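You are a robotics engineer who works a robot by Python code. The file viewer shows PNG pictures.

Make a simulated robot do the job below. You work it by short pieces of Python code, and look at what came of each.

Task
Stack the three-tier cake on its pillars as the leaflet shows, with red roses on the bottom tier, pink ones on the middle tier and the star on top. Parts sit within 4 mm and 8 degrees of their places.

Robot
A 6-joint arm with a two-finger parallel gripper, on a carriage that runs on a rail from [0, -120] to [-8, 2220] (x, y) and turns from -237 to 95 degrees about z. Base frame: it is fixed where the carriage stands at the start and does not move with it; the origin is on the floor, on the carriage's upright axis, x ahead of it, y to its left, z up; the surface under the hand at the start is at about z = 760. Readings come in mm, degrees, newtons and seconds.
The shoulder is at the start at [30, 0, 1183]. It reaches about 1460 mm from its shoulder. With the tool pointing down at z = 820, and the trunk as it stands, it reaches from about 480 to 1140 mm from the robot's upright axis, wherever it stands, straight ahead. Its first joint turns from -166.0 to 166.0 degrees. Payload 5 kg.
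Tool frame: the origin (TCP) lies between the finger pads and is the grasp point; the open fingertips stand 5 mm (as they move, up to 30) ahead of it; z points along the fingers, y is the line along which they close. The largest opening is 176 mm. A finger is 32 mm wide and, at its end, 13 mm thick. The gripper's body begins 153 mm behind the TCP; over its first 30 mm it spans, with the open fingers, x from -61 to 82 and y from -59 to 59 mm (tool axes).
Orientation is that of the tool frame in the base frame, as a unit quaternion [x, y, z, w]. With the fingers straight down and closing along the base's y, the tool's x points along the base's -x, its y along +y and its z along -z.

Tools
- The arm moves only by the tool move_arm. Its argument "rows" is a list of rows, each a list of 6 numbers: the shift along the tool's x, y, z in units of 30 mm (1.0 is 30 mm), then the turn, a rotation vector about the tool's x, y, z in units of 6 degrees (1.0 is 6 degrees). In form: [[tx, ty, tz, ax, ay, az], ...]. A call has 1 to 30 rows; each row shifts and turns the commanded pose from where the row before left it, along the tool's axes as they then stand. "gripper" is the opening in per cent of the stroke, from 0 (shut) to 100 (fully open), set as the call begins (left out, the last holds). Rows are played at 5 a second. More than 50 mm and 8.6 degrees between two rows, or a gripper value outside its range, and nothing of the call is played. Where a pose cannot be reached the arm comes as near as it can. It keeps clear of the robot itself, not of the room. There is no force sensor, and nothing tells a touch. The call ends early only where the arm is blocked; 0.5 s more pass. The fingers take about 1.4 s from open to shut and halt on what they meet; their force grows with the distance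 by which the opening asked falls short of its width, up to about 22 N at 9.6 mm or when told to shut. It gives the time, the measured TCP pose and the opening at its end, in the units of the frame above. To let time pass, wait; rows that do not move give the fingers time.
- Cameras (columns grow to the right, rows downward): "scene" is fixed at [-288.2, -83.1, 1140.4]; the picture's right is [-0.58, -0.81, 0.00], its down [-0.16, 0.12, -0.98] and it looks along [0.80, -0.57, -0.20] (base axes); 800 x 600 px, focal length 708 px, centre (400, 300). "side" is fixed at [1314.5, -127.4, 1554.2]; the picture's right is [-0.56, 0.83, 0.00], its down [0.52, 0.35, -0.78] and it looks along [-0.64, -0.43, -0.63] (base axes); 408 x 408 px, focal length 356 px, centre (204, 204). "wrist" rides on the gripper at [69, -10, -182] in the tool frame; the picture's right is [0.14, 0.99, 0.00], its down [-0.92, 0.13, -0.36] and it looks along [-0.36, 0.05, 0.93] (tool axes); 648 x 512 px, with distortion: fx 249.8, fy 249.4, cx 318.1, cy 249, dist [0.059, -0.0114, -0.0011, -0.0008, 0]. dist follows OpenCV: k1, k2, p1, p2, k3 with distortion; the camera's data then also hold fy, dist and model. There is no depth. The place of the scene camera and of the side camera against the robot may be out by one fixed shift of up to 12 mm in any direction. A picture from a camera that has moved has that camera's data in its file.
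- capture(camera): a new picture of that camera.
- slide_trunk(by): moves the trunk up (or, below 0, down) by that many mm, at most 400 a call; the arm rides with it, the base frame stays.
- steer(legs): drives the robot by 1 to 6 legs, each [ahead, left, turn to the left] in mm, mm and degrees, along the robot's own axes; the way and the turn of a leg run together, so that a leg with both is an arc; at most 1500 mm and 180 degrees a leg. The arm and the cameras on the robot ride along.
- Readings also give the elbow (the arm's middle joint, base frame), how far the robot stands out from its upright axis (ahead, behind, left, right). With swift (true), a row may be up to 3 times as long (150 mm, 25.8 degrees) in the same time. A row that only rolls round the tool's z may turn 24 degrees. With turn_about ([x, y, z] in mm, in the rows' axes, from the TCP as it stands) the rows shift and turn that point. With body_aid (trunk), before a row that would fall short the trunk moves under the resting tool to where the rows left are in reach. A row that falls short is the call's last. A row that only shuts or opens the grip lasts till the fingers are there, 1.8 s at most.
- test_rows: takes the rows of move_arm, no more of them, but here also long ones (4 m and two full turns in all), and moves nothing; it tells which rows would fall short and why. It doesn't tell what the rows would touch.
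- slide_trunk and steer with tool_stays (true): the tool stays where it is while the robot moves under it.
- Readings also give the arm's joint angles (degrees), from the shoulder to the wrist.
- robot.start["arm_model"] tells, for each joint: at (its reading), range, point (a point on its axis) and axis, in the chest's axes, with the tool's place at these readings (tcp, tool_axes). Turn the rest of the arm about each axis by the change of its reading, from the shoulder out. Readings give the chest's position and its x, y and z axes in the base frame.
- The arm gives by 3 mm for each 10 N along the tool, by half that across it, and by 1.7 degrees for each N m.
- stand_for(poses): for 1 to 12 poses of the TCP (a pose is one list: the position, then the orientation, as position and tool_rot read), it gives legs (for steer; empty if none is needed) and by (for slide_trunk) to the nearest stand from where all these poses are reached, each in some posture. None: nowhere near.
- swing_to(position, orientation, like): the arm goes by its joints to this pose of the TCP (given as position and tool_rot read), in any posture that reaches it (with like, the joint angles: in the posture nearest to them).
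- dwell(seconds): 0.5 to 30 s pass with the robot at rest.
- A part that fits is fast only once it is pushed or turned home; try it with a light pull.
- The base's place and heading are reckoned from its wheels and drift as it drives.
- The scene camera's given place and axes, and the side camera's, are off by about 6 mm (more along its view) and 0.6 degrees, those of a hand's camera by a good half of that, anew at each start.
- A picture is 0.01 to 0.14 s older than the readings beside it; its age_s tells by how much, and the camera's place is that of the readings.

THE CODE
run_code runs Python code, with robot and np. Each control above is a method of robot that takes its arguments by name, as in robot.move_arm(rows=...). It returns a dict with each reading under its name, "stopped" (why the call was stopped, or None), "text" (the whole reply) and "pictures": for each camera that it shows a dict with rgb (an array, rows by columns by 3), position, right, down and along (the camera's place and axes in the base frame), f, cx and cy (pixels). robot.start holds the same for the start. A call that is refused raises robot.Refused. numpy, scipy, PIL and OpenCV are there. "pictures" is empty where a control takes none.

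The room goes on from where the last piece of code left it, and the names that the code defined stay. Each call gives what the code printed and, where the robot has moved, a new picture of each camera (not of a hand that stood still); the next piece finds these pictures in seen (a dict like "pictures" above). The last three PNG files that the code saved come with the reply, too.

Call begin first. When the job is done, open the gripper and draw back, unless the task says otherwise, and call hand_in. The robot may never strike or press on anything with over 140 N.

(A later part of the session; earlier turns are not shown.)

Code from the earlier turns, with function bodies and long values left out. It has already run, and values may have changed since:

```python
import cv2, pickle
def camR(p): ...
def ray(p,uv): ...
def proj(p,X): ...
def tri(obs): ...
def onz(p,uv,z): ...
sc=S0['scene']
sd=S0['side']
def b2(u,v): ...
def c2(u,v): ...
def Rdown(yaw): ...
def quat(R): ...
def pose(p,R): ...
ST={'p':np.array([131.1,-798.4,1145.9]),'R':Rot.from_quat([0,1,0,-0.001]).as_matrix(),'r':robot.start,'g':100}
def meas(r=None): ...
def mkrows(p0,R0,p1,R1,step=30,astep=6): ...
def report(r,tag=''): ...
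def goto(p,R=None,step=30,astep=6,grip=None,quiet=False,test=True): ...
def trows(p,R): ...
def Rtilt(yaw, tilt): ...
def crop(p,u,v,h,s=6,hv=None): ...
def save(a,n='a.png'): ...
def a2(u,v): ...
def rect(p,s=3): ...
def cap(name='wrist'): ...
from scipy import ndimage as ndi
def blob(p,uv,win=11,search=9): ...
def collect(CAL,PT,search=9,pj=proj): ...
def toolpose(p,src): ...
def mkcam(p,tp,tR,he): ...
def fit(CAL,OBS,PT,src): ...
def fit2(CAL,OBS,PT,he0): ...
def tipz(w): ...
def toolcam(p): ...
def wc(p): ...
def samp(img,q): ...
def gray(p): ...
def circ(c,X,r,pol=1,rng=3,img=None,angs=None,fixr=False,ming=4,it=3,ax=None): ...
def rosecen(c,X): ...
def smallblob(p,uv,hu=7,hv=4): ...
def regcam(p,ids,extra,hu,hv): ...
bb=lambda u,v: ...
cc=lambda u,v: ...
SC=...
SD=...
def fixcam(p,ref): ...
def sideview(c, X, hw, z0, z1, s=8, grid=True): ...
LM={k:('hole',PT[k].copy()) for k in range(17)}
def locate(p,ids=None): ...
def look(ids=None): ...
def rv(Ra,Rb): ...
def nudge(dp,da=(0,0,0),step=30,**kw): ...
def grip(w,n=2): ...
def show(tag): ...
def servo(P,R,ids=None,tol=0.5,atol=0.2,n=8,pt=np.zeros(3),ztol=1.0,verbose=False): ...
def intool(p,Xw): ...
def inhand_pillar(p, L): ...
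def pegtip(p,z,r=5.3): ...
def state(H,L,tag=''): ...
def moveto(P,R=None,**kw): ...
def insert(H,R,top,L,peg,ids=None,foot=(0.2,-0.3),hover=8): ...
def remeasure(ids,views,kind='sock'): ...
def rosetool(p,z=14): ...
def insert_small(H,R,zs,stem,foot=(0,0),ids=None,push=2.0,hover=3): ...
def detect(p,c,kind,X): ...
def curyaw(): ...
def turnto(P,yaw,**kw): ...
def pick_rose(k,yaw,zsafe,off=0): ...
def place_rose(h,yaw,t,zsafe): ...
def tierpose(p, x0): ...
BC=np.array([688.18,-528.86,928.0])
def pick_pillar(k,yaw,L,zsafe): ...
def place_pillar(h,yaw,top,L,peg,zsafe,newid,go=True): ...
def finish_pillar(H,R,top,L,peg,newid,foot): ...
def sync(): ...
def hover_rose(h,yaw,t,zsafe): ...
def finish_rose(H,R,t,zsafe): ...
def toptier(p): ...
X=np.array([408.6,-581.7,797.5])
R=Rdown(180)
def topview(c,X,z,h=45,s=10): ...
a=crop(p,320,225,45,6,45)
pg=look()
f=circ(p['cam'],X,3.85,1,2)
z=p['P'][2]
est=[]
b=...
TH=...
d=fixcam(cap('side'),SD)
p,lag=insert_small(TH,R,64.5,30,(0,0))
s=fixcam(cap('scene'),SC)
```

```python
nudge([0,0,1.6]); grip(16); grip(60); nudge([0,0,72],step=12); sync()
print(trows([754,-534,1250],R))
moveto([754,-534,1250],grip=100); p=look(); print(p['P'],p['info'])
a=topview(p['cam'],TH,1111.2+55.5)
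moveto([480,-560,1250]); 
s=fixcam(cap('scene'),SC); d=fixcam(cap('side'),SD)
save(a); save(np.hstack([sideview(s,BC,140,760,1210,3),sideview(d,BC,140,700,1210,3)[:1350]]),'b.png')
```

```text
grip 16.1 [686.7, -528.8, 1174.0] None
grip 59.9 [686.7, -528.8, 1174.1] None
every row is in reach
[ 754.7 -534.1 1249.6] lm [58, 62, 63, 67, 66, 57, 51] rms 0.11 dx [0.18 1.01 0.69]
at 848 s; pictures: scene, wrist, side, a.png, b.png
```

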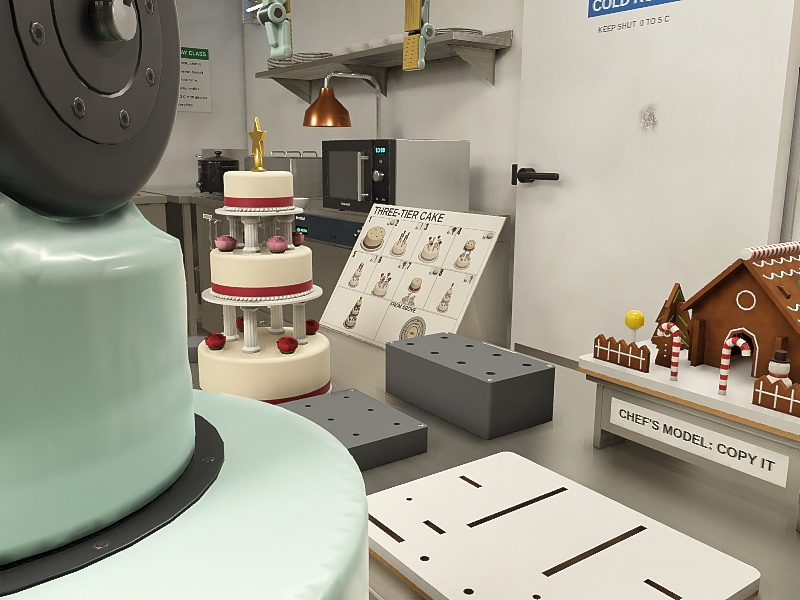

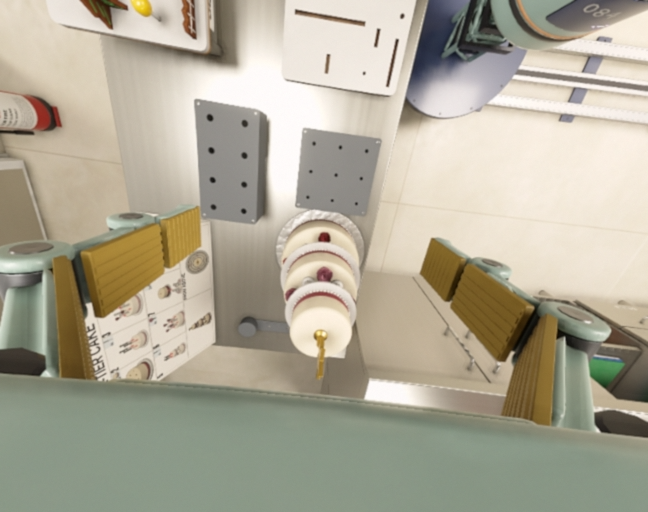

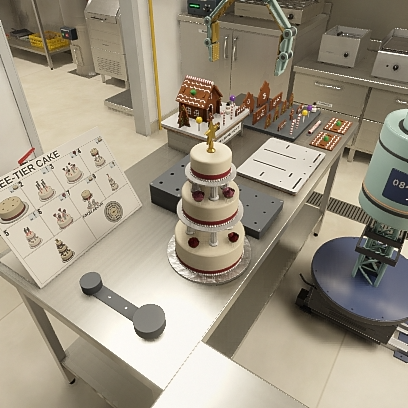

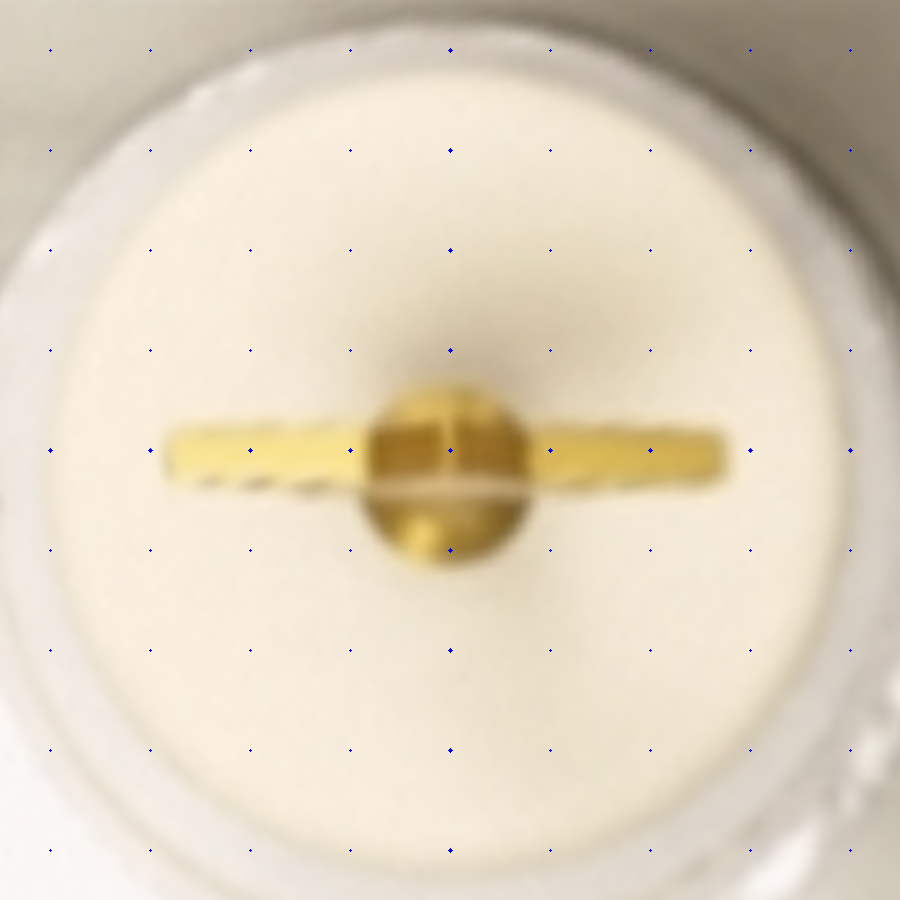

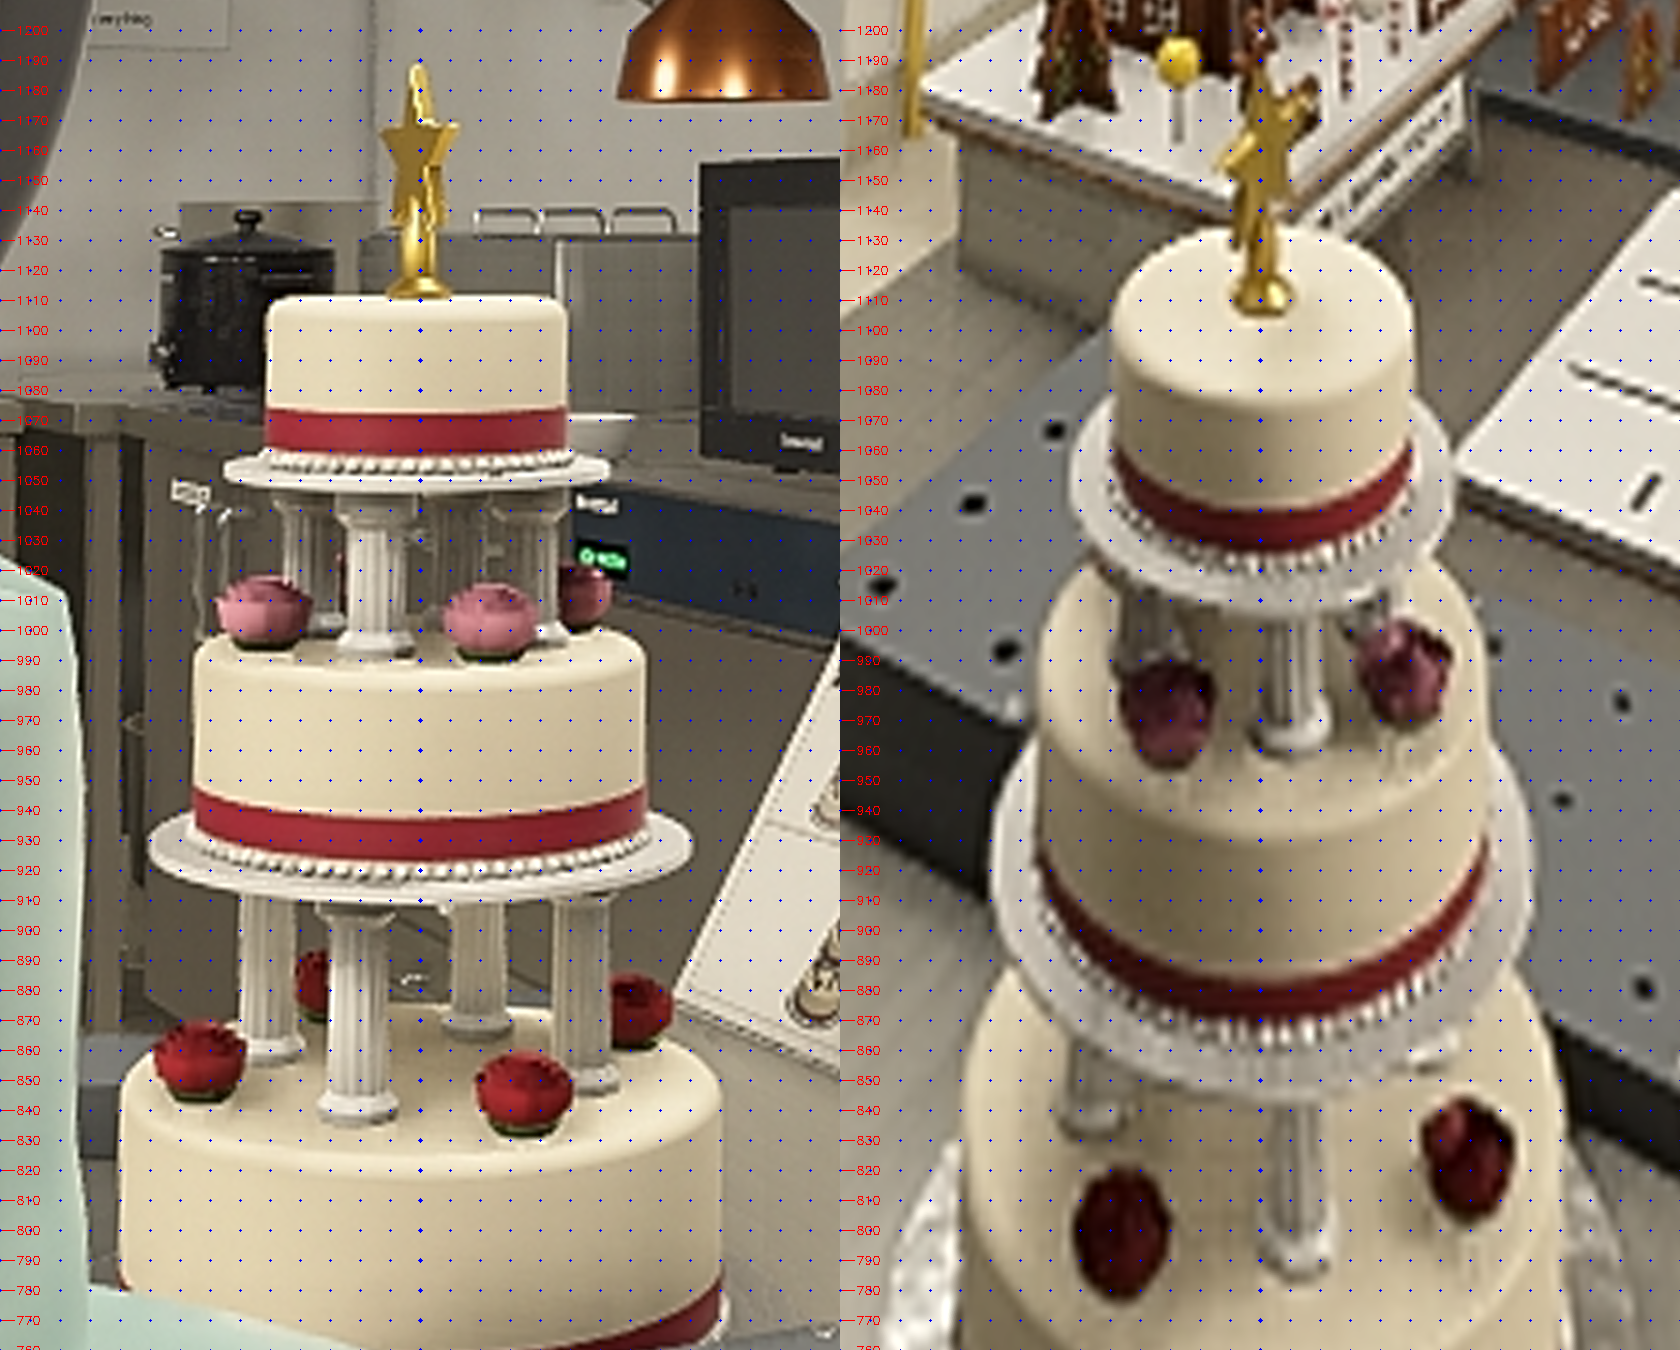

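```python
moveto([250,-750,1250],quiet=False)
s1=cap('scene')['rgb'].astype(float); r=robot.dwell(seconds=5); ST['r']=r
s2=cap('scene')['rgb'].astype(float); d2=cap('side')['rgb'].astype(float)
print('change at the cake over 5 s',ndi.gaussian_filter(np.abs(s1-s2).mean(2),1)[110:400,195:335].max(), r['grip_width'])
df=np.abs(d2-sd['rgb']).mean(2); df2=np.abs(s2-sc['rgb']).mean(2)
save(np.hstack([cv2.resize(df,(600,600)),df2])*3)
```

```text
t 850.8 pos [ 249.3 -753.6 1247.5] err [-0.7 -3.6 -2.5] aerr [ 0.62 -0.55  0.17] grip 175.5 j [71.6, 19.7, 0.0, 100.7, 0.6, 59.8, -71.9] chest z 1182.6 
change at the cake over 5 s 10.255352742640309 175.5
at 856 s; pictures: scene, wrist, side, a.png
```

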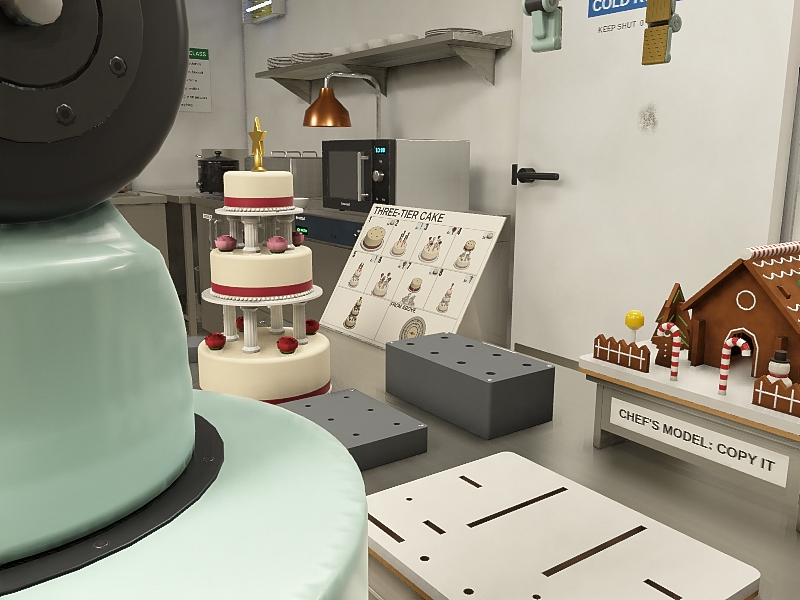

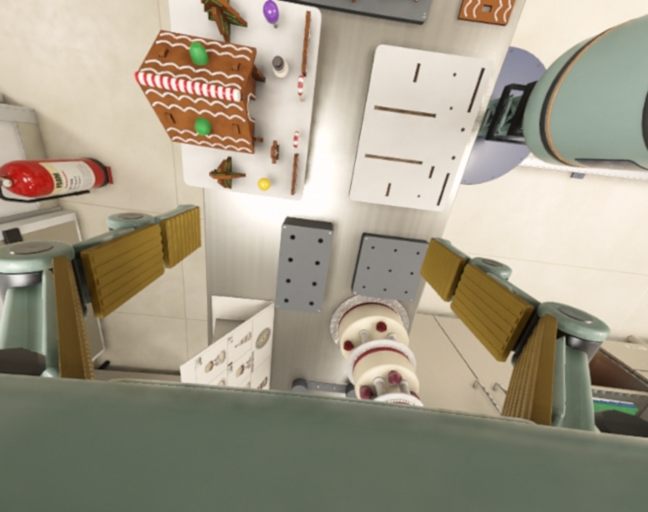

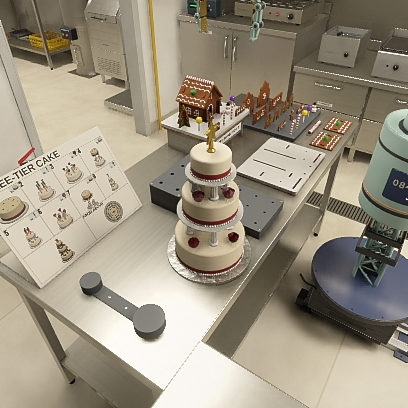

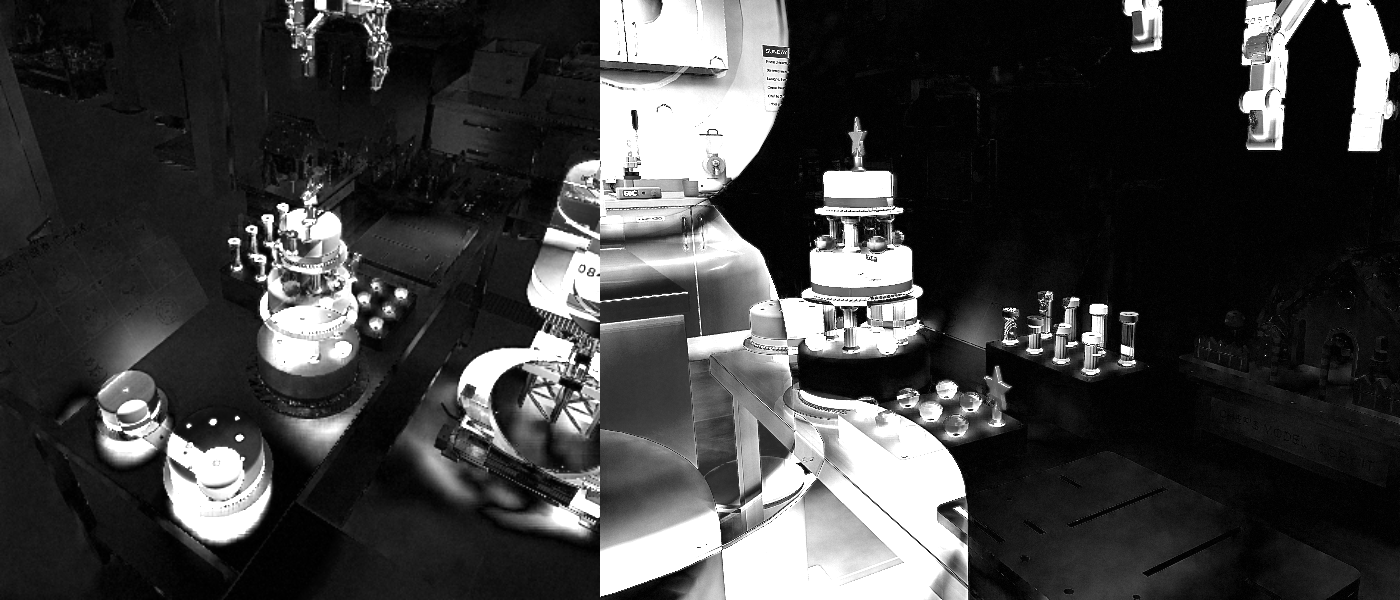

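```python
g=ndi.gaussian_filter(np.abs(s1-s2).mean(2),1)[110:400,195:335]; v,u=np.unravel_index(g.argmax(),g.shape); print('largest change at',u+195,v+110)
ST['r']=robot.dwell(seconds=15); s3=cap('scene')['rgb'].astype(float)
g2=ndi.gaussian_filter(np.abs(s3-s2).mean(2),1)[110:400,195:335]; v,u=np.unravel_index(g2.argmax(),g2.shape); print(g2.max(),u+195,v+110)
save(cv2.resize(np.hstack([s3[110:400,195:335].mean(2),g*15,g2*15]),None,fx=3,fy=3))
```

```text
largest change at 278 220
1.569172122739099 302 165
at 871 s; pictures: scene, wrist, side, a.png
```

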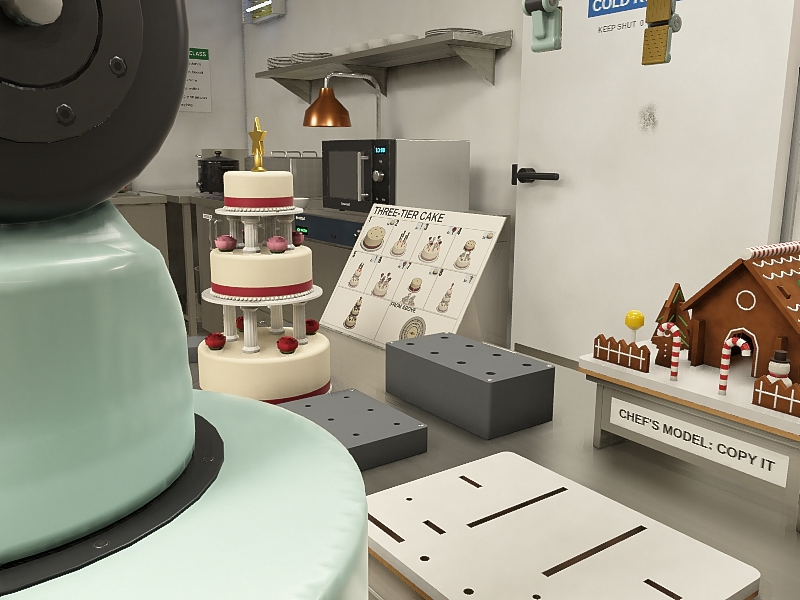

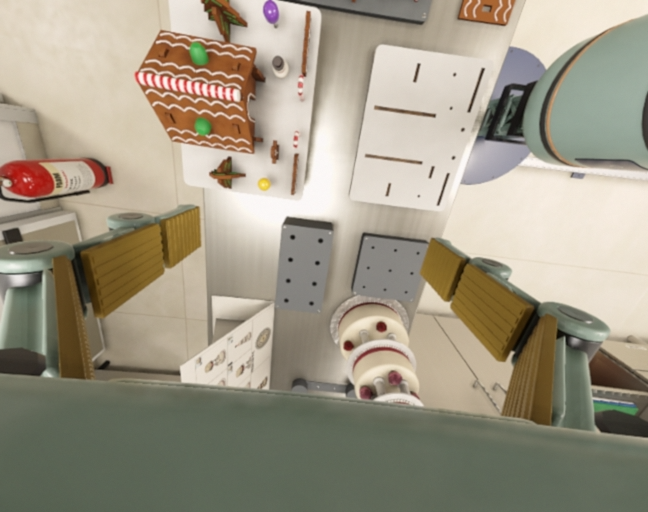

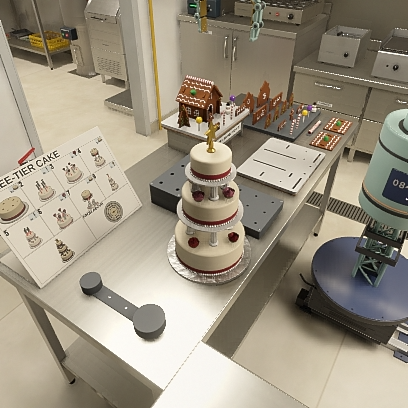

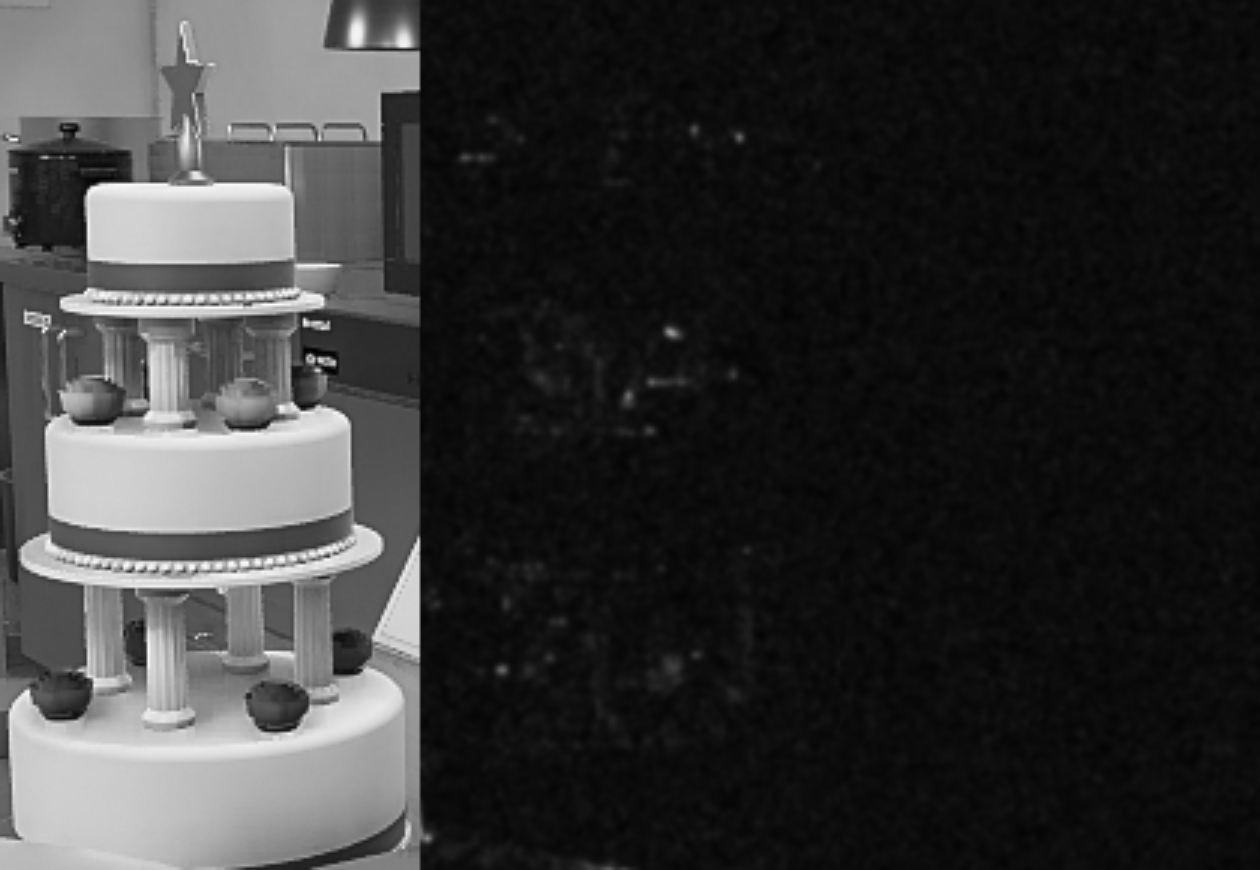

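Request:
hand_in()

```text
Handed in.
```

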